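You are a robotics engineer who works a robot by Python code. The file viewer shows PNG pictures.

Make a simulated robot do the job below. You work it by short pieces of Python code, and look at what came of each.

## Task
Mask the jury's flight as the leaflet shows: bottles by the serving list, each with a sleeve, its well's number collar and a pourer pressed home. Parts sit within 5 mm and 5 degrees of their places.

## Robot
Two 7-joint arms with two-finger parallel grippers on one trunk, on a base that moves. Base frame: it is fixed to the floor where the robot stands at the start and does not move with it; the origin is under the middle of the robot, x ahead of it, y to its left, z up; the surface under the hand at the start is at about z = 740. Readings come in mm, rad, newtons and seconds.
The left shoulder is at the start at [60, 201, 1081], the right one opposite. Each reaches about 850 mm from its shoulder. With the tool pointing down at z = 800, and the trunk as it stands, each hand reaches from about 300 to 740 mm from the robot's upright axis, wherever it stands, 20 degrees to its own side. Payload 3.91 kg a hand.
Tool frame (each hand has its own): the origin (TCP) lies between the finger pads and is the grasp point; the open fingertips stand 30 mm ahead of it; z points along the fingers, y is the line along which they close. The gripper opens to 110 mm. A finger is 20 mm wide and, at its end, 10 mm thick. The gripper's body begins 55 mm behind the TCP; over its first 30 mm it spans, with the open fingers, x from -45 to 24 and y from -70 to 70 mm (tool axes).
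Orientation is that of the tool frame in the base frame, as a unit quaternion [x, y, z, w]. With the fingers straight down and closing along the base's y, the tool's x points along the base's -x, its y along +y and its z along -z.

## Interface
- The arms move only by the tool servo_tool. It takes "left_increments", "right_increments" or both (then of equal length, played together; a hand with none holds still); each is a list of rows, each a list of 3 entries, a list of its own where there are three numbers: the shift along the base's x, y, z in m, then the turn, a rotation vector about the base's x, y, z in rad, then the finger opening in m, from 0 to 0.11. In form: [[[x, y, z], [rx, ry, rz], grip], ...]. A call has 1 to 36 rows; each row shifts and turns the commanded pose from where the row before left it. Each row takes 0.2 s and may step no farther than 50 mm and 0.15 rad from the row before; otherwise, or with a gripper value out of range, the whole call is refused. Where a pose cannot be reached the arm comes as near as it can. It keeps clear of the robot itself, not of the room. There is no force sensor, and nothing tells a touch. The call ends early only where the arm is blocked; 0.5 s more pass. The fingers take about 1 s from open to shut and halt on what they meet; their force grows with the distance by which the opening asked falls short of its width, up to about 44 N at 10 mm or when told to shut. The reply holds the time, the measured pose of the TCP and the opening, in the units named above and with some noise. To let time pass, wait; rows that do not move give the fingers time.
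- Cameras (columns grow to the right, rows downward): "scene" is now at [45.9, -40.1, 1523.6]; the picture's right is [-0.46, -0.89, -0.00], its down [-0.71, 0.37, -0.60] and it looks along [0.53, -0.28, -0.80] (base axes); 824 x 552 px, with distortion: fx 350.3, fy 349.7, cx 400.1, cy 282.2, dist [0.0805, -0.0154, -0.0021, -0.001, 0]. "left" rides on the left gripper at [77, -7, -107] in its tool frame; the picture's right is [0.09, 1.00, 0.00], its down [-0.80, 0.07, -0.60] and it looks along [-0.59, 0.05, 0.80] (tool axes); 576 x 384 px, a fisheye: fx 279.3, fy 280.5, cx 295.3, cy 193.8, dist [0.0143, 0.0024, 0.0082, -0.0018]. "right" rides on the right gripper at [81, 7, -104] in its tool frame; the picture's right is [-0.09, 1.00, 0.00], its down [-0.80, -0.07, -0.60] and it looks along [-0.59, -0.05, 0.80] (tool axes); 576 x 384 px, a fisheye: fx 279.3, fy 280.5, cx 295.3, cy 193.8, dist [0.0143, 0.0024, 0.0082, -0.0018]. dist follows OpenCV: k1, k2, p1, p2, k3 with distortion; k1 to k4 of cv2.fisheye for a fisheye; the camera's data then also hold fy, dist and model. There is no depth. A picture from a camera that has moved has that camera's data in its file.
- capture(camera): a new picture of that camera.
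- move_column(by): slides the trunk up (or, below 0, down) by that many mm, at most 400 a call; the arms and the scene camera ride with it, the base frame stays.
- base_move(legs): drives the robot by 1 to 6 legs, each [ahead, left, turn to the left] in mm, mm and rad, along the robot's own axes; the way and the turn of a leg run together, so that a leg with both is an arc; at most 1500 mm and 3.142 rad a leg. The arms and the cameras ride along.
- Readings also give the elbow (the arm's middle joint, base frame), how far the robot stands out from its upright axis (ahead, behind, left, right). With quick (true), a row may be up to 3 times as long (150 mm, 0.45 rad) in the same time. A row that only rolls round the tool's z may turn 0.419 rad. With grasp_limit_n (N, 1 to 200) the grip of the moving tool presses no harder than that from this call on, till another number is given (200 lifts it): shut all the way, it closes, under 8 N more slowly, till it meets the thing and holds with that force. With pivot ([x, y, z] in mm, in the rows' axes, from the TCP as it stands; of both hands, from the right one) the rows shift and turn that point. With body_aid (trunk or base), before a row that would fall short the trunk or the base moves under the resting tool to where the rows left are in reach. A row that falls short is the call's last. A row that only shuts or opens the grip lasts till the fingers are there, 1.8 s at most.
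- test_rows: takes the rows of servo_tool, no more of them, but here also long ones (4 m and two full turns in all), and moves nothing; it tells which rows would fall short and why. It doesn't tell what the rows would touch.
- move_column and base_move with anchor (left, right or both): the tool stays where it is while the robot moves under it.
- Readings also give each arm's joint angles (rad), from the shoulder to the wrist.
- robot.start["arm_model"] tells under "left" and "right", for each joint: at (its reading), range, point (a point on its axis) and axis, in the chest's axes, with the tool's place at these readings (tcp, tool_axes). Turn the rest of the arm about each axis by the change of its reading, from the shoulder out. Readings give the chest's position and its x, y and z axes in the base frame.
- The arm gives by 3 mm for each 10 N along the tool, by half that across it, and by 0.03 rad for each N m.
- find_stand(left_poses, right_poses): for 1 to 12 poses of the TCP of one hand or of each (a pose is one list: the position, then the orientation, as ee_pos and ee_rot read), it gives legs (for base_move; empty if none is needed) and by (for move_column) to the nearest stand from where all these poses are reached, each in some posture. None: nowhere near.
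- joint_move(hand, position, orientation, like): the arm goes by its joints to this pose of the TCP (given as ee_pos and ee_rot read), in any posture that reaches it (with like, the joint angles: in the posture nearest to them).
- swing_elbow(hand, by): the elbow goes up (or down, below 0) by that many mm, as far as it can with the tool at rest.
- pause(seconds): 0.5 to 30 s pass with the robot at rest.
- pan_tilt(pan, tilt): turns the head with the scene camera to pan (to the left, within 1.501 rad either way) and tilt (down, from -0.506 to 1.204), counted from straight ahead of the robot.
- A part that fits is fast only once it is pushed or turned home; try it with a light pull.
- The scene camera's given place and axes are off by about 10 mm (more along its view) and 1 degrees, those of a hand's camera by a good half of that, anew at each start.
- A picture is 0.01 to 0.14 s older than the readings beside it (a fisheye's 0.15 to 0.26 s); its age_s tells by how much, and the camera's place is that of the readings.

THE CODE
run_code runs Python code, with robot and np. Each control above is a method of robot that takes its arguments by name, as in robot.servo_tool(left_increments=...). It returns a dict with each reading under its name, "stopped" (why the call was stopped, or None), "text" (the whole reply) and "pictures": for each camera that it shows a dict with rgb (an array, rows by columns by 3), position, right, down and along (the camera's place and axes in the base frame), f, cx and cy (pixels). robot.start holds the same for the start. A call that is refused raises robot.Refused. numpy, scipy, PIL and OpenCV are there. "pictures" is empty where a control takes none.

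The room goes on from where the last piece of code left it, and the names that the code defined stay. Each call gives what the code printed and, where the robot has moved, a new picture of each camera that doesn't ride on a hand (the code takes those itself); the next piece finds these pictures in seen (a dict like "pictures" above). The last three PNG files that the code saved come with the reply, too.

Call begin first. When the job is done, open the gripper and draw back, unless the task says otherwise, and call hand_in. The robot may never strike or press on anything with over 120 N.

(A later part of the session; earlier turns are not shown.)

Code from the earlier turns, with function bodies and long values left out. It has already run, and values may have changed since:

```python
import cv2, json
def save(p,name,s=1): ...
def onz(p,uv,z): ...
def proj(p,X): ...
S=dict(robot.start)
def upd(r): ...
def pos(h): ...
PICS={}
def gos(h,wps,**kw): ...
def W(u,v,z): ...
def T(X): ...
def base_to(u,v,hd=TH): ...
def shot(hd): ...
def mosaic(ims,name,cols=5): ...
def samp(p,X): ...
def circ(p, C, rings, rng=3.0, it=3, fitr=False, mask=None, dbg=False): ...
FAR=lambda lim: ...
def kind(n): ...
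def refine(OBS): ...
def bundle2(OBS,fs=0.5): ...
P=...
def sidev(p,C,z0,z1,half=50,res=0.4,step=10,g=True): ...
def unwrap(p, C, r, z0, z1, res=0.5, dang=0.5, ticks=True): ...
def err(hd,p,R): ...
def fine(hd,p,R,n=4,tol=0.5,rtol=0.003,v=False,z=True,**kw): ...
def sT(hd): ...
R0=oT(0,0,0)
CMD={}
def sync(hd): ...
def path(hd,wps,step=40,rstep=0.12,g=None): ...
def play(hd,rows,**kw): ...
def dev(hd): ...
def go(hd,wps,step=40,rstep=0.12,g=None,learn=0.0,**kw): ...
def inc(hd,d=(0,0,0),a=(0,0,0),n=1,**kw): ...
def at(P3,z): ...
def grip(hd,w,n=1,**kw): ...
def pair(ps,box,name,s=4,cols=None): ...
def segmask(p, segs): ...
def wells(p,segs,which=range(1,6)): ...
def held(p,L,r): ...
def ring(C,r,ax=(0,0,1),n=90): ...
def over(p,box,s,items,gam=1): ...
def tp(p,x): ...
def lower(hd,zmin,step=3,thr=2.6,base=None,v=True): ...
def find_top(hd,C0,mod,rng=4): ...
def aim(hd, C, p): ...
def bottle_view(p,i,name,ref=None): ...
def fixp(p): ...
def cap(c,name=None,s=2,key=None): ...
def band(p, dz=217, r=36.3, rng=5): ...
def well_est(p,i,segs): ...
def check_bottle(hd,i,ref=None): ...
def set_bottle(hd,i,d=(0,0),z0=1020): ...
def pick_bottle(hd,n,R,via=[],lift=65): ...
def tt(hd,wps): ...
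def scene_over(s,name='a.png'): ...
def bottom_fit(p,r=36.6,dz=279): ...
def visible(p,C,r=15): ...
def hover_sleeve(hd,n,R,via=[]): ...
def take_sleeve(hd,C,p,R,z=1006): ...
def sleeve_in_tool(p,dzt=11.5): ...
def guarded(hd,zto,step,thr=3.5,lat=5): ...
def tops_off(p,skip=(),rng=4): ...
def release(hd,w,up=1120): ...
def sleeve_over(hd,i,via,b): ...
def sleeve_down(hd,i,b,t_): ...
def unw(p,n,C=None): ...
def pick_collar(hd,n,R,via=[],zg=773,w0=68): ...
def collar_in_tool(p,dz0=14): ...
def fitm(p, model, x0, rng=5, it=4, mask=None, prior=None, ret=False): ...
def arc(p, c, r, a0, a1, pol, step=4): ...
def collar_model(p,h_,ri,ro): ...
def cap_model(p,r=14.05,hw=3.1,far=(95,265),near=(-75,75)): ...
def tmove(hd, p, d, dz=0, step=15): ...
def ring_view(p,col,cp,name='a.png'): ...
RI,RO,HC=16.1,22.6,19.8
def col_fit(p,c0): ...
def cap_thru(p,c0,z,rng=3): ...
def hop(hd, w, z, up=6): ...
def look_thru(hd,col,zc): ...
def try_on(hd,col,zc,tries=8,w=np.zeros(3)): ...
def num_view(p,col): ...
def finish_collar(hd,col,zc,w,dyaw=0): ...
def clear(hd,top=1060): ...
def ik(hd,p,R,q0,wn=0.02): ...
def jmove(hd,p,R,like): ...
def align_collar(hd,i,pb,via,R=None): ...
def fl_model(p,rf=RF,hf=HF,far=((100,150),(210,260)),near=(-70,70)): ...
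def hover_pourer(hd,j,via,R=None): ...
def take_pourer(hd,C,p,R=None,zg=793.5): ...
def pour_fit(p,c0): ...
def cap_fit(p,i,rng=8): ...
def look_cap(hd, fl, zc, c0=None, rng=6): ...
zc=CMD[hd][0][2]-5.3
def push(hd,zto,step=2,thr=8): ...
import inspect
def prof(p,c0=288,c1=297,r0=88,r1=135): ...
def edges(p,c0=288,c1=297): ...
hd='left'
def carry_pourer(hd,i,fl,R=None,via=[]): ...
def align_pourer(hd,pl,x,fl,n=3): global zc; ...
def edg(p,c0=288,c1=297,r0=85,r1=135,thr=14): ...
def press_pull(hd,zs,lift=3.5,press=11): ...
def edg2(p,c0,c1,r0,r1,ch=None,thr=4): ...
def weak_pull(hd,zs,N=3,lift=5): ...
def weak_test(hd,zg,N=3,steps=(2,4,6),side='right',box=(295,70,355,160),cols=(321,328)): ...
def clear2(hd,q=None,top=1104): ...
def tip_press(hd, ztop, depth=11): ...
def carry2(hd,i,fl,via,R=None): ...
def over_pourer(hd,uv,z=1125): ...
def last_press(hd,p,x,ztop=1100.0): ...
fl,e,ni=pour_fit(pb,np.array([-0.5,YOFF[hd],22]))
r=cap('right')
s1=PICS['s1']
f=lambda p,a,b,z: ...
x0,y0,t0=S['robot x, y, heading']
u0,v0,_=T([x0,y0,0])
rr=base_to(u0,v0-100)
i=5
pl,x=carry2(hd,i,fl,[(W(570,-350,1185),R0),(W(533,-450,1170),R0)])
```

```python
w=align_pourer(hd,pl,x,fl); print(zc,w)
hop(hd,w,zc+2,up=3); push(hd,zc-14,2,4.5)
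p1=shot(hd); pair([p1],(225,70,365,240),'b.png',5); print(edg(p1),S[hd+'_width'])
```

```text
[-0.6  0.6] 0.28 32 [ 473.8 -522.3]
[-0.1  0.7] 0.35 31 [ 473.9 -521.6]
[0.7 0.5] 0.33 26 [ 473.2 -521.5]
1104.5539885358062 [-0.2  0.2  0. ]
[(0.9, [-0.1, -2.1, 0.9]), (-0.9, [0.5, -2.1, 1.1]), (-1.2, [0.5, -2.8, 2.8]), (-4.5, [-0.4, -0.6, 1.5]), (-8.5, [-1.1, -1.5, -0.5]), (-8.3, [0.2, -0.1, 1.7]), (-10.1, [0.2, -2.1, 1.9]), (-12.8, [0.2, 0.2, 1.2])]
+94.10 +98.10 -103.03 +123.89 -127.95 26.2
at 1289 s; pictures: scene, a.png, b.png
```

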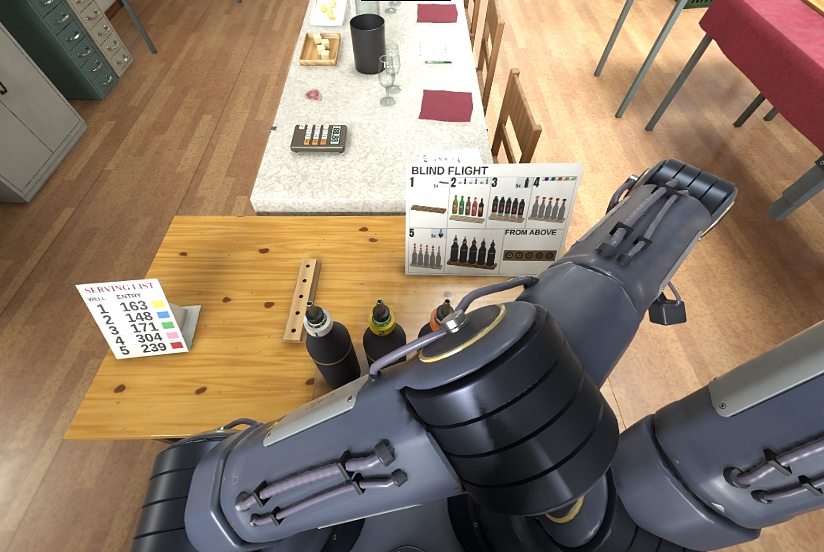

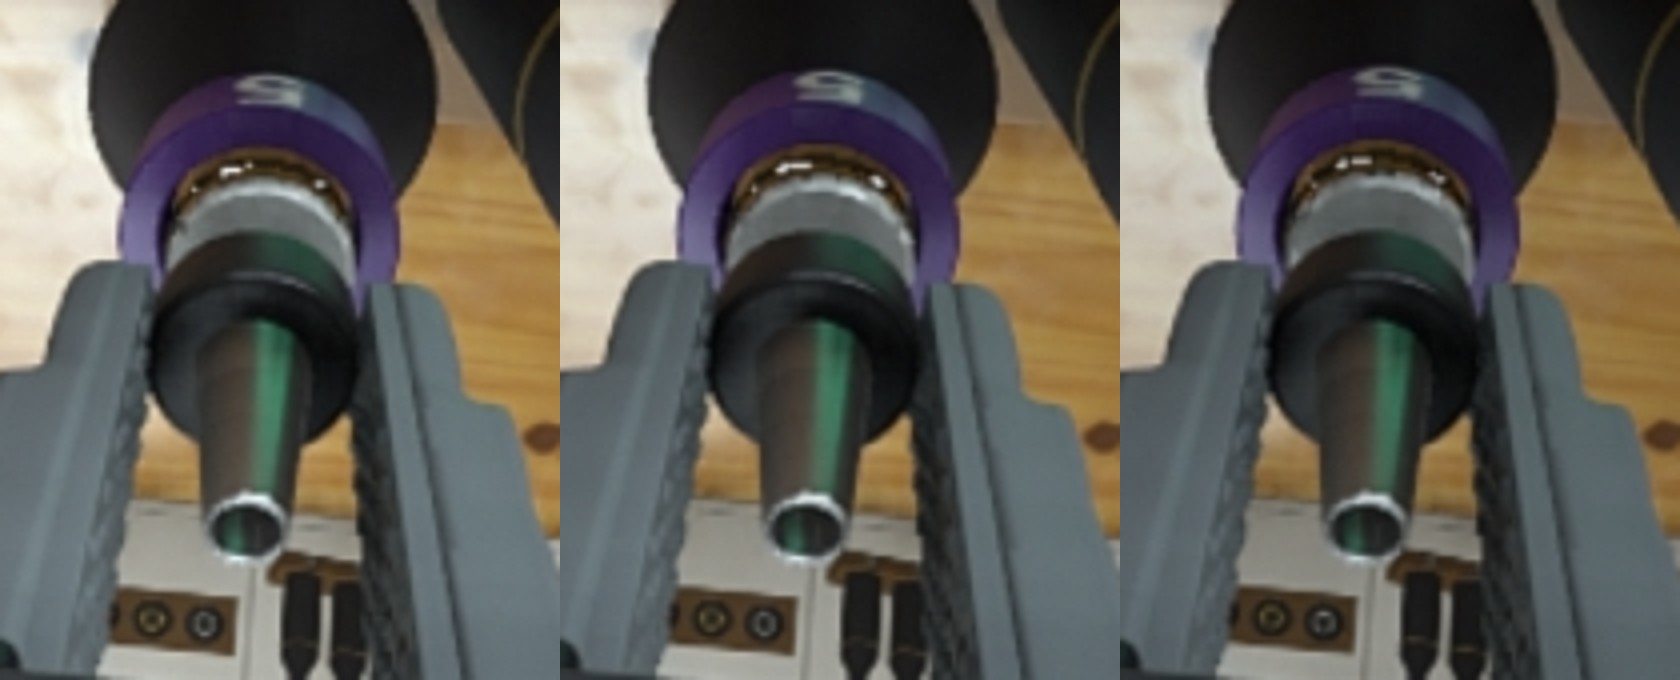

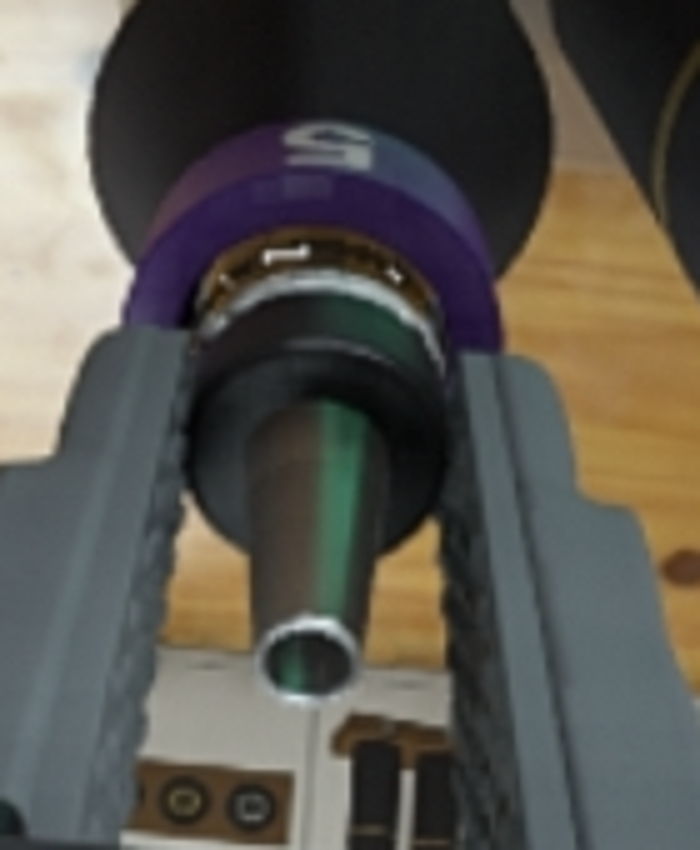

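```python
tip_press(hd,1100.0,depth=10.5)
L,_=weak_test(hd,1091.5,N=1.5,steps=(2,4),side=None)
```

```text
[(-3.7, [-1.7, 0.1, 2.4]), (-3.8, [-1.8, 0.1, 4.8]), (-3.8, [-1.8, 0.0, 7.3]), (-3.9, [-1.9, 0.0, 9.7]), (-3.9, [-2.0, -0.1, 11.2])]
+86.83 -94.35 +113.41 -117.22
+90.54 +94.07 -98.91 +118.65 -122.22 -132.93
+88.16 -96.02 +115.06 -118.44 -128.37
width 27.5
2 [ 0.1 -1.6 -0.9] 27.5
4 [-0.1 -0.5  1.2] 27.3
+92.99 +96.97 -101.86 +122.90 -126.49
+92.91 +96.87 -101.74 +122.58 -126.20
+92.06 +96.04 -100.28 +121.10 -124.68
at 1305 s; pictures: scene, a.png, b.png
```

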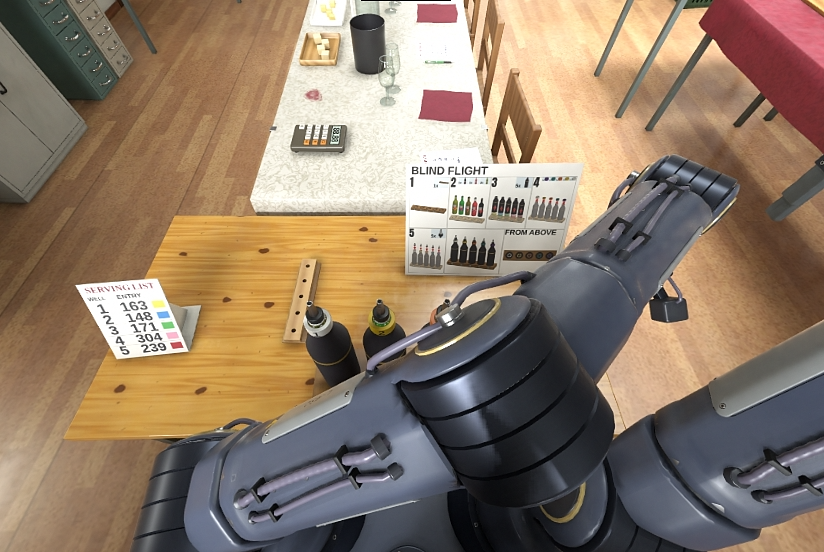

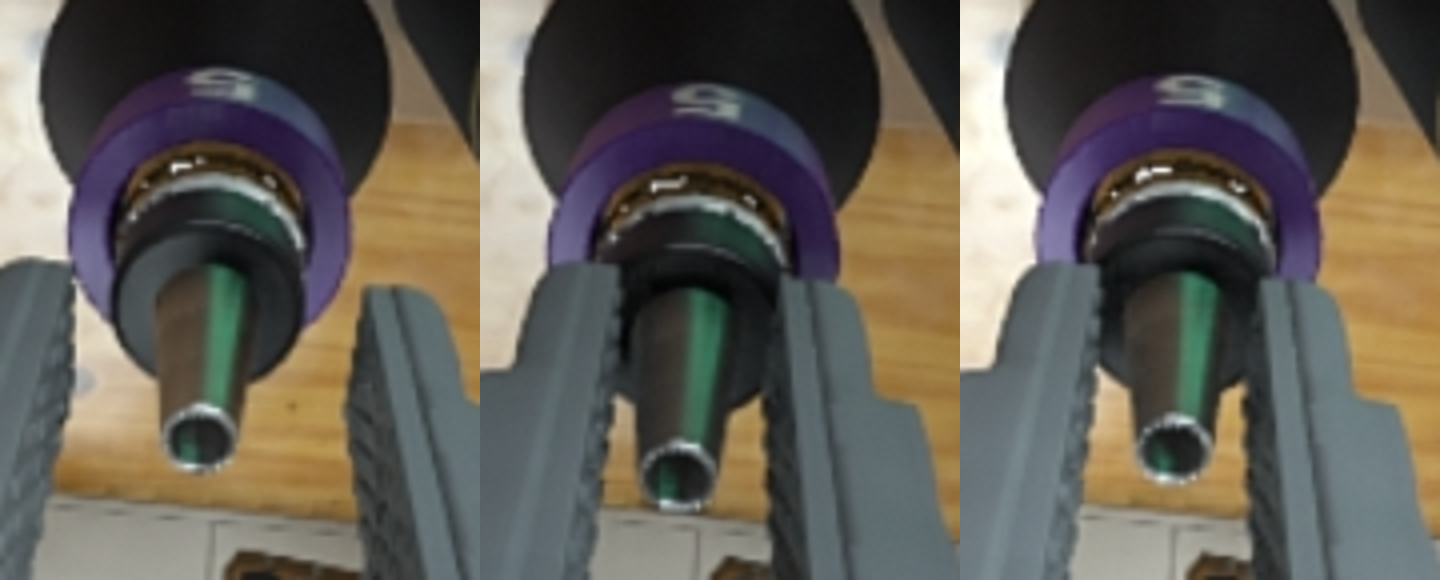

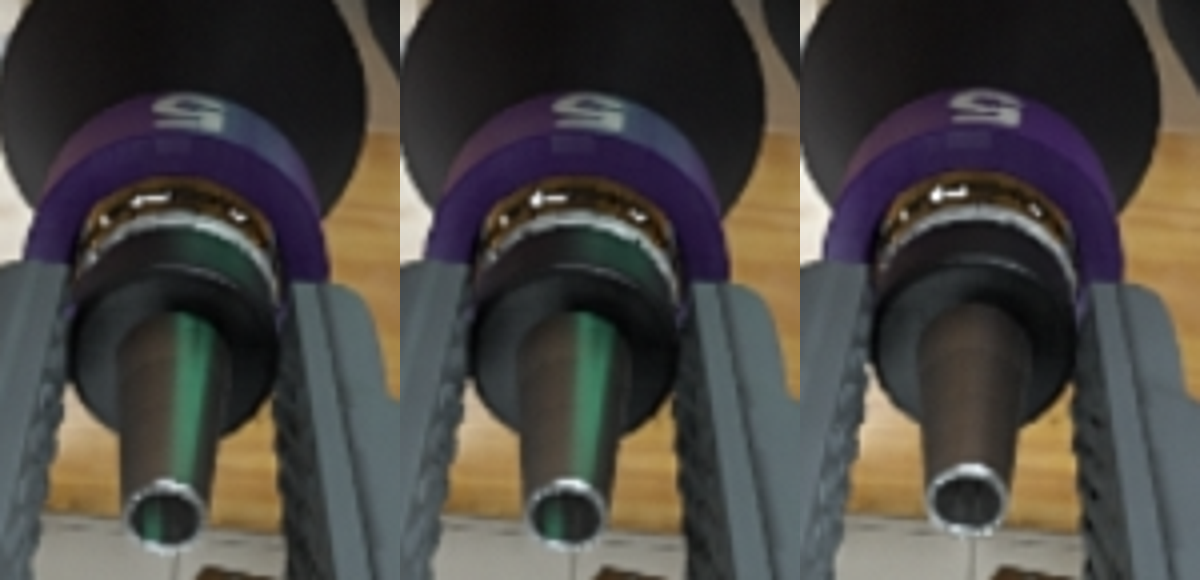

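```python
tip_press(hd,1100.0,depth=10); grip(hd,50); gos(hd,[(at(CMD[hd][0],1160),R0)],step=15)
gos(hd,[(W(520,-450,1185),R0),(W(570,-300,1210),R0),(W(560,60,1230),R0)],g=0.11)
print(clear2(hd),S['left_joint angles'])
s=cap('scene'); pair([s],(270,270,610,430),'a.png',5)
```

```text
[(-4.0, [-0.1, -1.3, 2.1]), (-4.1, [-0.2, -1.1, 4.5]), (-4.1, [-0.2, -1.1, 7.0]), (-4.1, [-0.3, -0.9, 9.5]), (-4.1, [-0.2, -1.2, 10.5])]
+87.01 -94.84 +112.97 -116.20 -126.02
+89.45 -97.60 +117.35 -120.44 -131.08
+88.90 -96.85 +115.71 -118.83 -129.04
(263, array([ 254.,    1., 1474.])) [-1.052, 0.248, -1.269, 1.548, -0.106, 1.449, -0.188]
at 1322 s; pictures: scene, a.png
```

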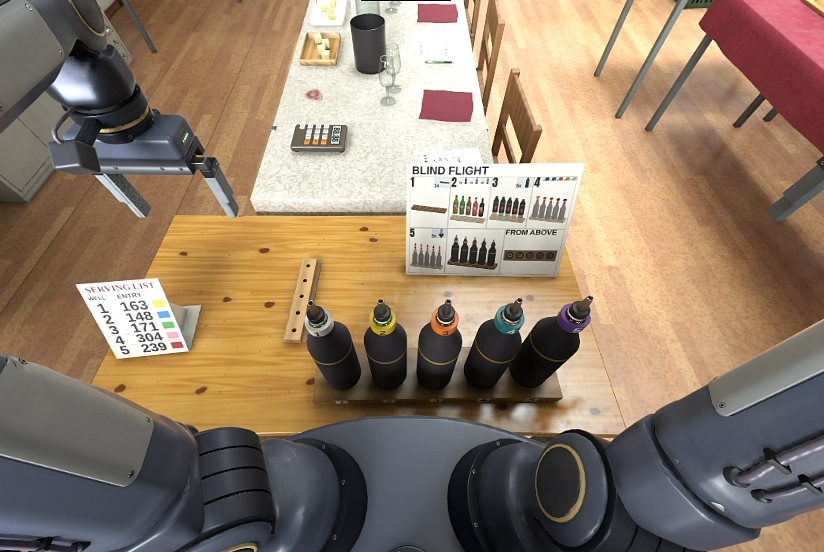

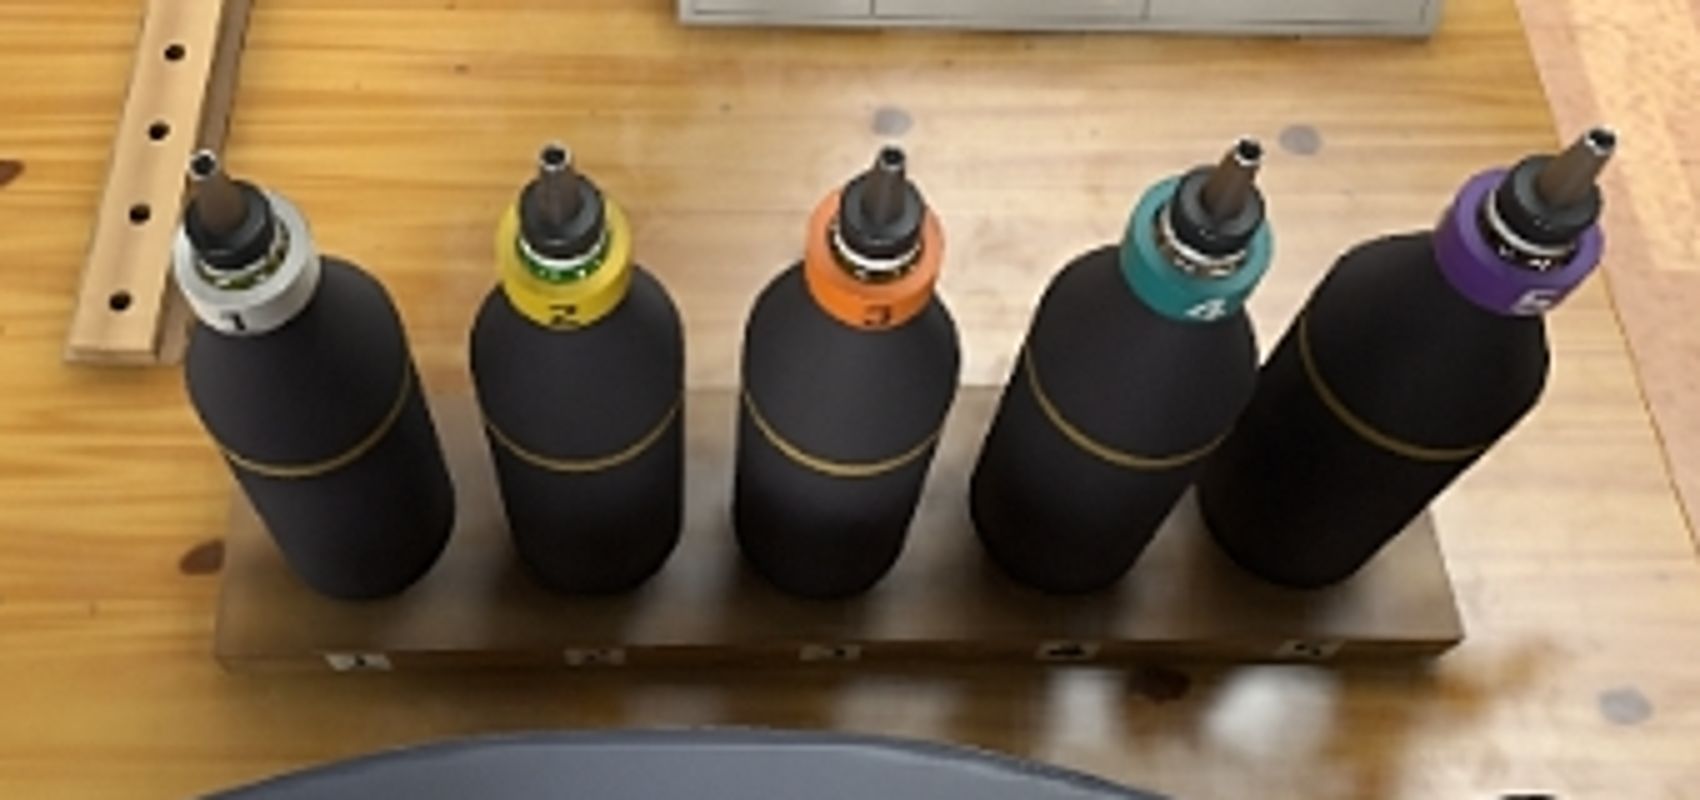

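```python
x0,y0,t0=S['robot x, y, heading']; u0,v0,_=T([x0,y0,0])
rr=base_to(0,v0); print(rr['stopped']); sync('left'); sync('right')
print(T(pos('left')),T(pos('right')),clear2('left'),clear2('right'))
rr=upd(robot.move_column(by=-230)); print(rr['stopped']); sync('left'); sync('right')
print(T(pos('left')),T(pos('right')),[ (k,S[k]) for k in S if 'pan' in k or 'head' in k])
s=cap('scene'); save(s,'a.png',2)
```

```text
base [  -3.2 -248.1    0. ] -11.115381225537972 [-47.8, -241.6, 1141.5]
None
[ 404.7   58.  1229.6] [ 385.2 -788.7 1230.4] (374, array([  99.,    1., 1474.])) (411, array([ 146., -583., 1438.]))
None
[ 405.6   56.7 1001.6] [ 385.  -787.3 1001.4] [('robot x, y, heading', [-50.4, -242.9, -0.194]), ('head pan, tilt', [0.002, 1.0])]
at 1327 s; pictures: scene, a.png
```

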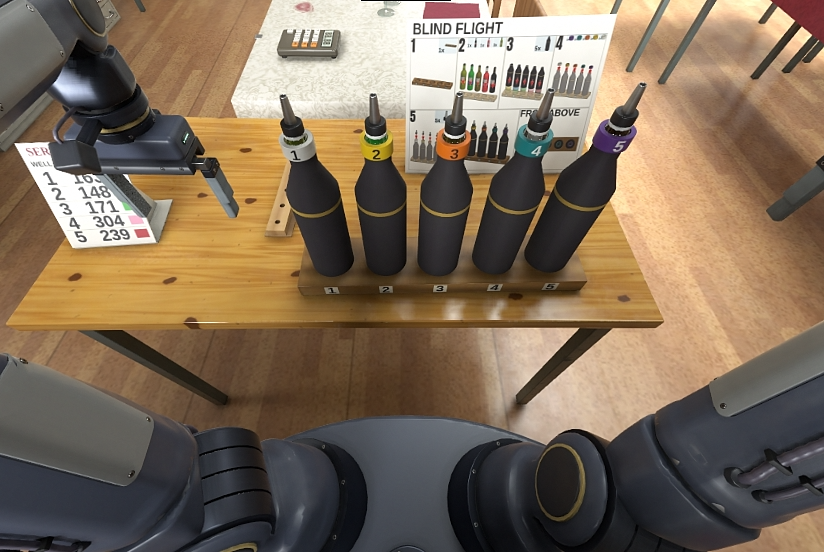

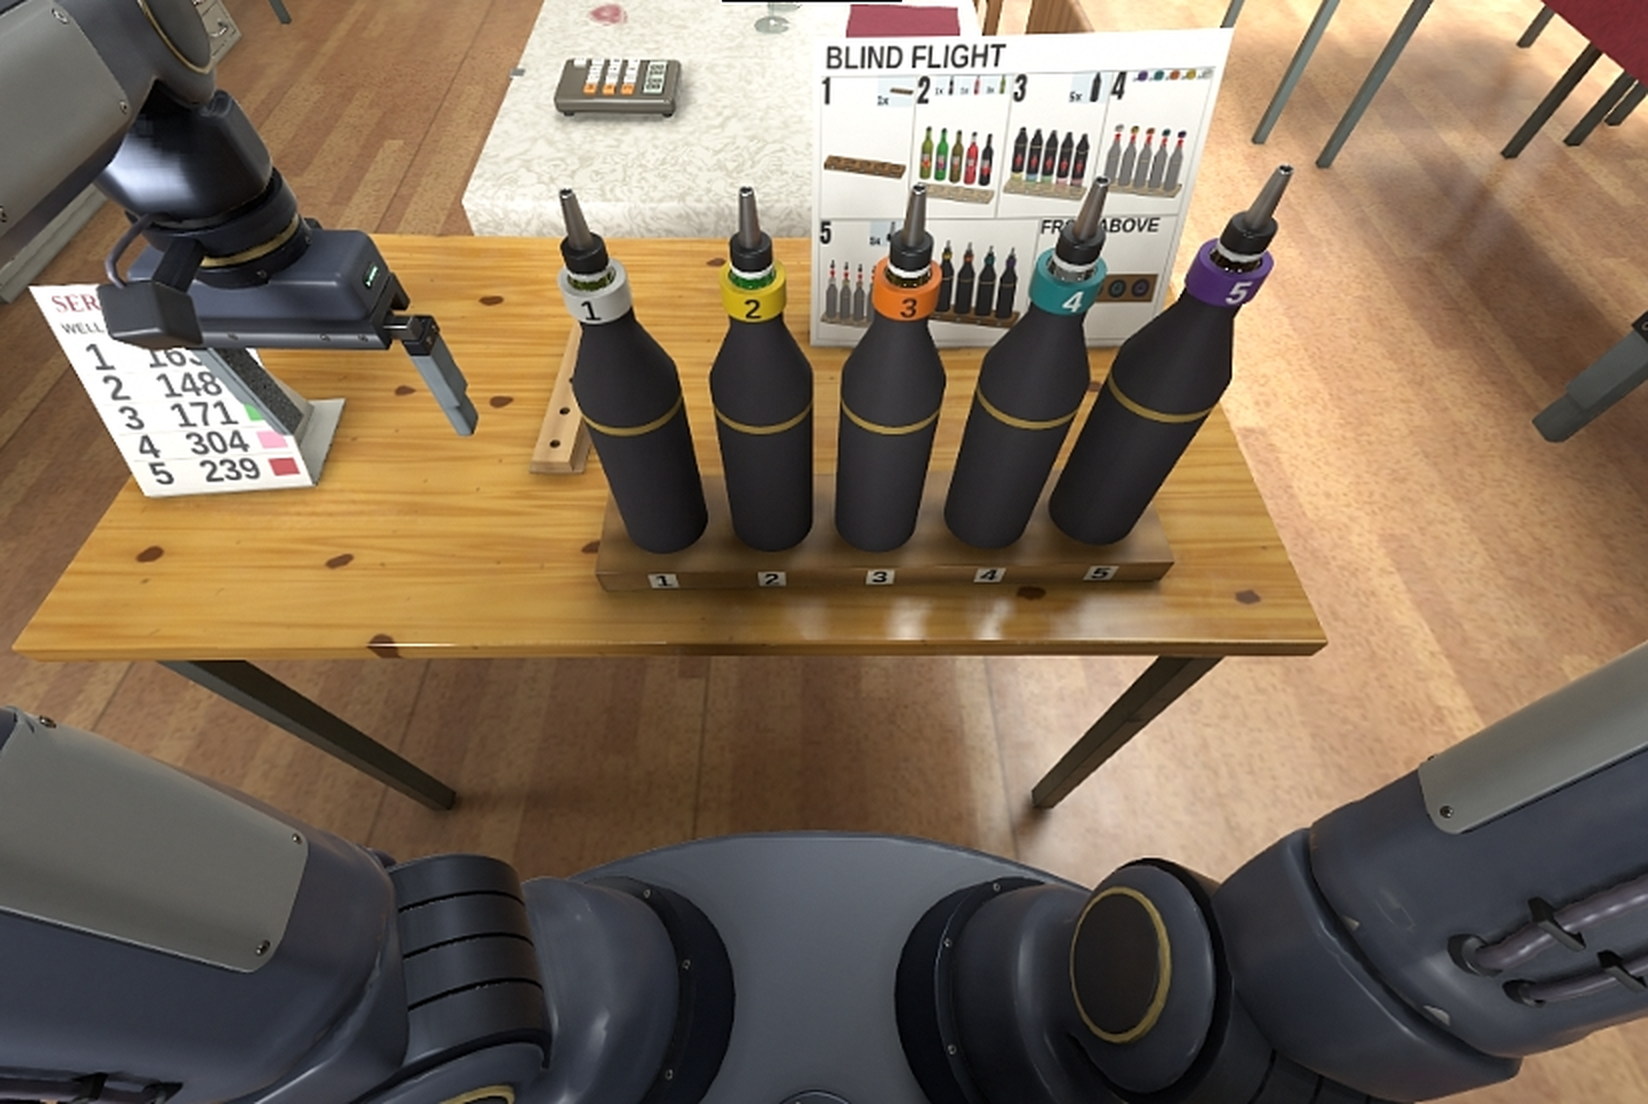

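```python
upd(robot.pan_tilt(pan=-0.1,tilt=0.55)); upd(robot.pause(seconds=0.5))
ss=[cap('scene') for k in range(3)]; s=ss[0]; img=np.mean([q['rgb'].astype(np.float32) for q in ss],0)
o=np.array(s['position'],float); tiles=[]
for i in range(1,6):
    c=at(P['t%d'%i],1050); d=c-o; dh=np.r_[d[:2],0]; dh/=np.linalg.norm(dh); rt=np.array([dh[1],-dh[0],0])
    a=np.arange(-42,42,0.25); z=np.arange(75,-65,-0.25)
    X=c+a[None,:,None]*rt+z[:,None,None]*np.array([0,0,1.])
    uv=proj(s,X.reshape(-1,3)).reshape(X.shape[:2]+(2,)).astype(np.float32)
    im=np.clip(cv2.remap(img,uv[...,0],uv[...,1],cv2.INTER_CUBIC),0,255).astype(np.uint8)
    t=T(dh); az=np.degrees(np.arctan2(t[1],t[0])); print(i,'view azimuth',round(az,1),'expected number offset px',round(-np.sin(np.radians(az))*RO*4,1))
    tiles.append(im)
from PIL import Image
Image.fromarray(np.hstack(tiles)).save('a.png'); print(RO,HC)
```

```text
1 view azimuth 21.4 expected number offset px -33.0
2 view azimuth 6.8 expected number offset px -10.8
3 view azimuth -7.8 expected number offset px 12.2
4 view azimuth -22.2 expected number offset px 34.2
5 view azimuth -33.6 expected number offset px 50.0
22.6 19.8
at 1329 s; pictures: scene, a.png
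```

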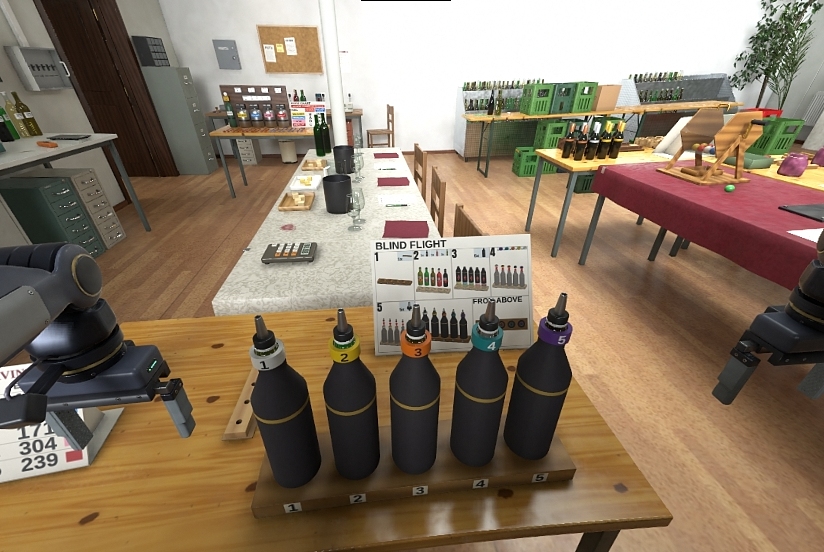

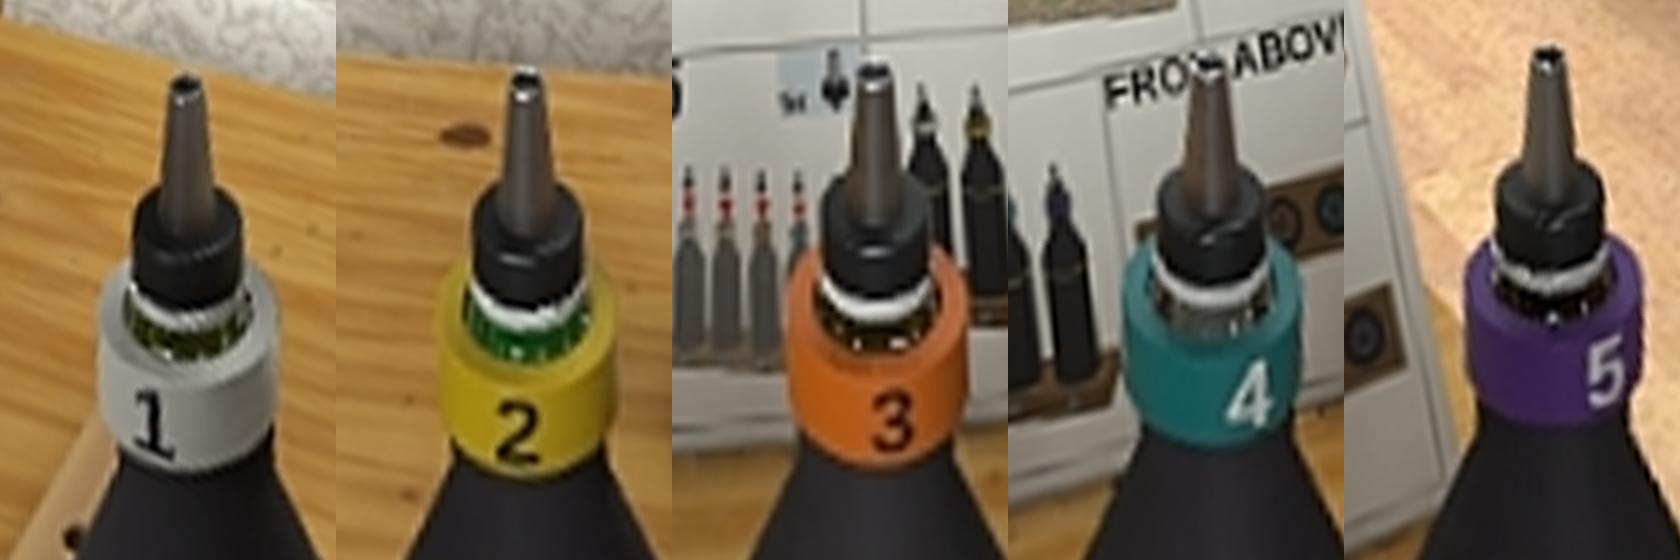

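```python
rr=upd(robot.move_column(by=225)); print(rr['stopped']); sync('left'); sync('right')
upd(robot.pan_tilt(pan=0,tilt=0.9)); upd(robot.pause(seconds=2))
print(T(pos('left')),T(pos('right')),S['left_width'],S['right_width'])
```

```text
None
[ 406.6   59.5 1225.5] [ 385.3 -788.9 1224.4] 109.9 109.8
at 1335 s; pictures: scene
```

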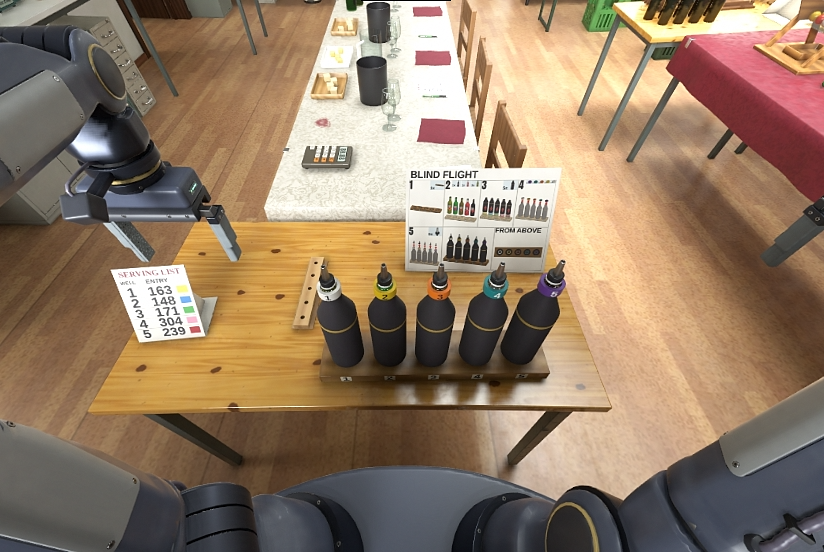

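Request:
hand_in()

```text
Handed in.
```

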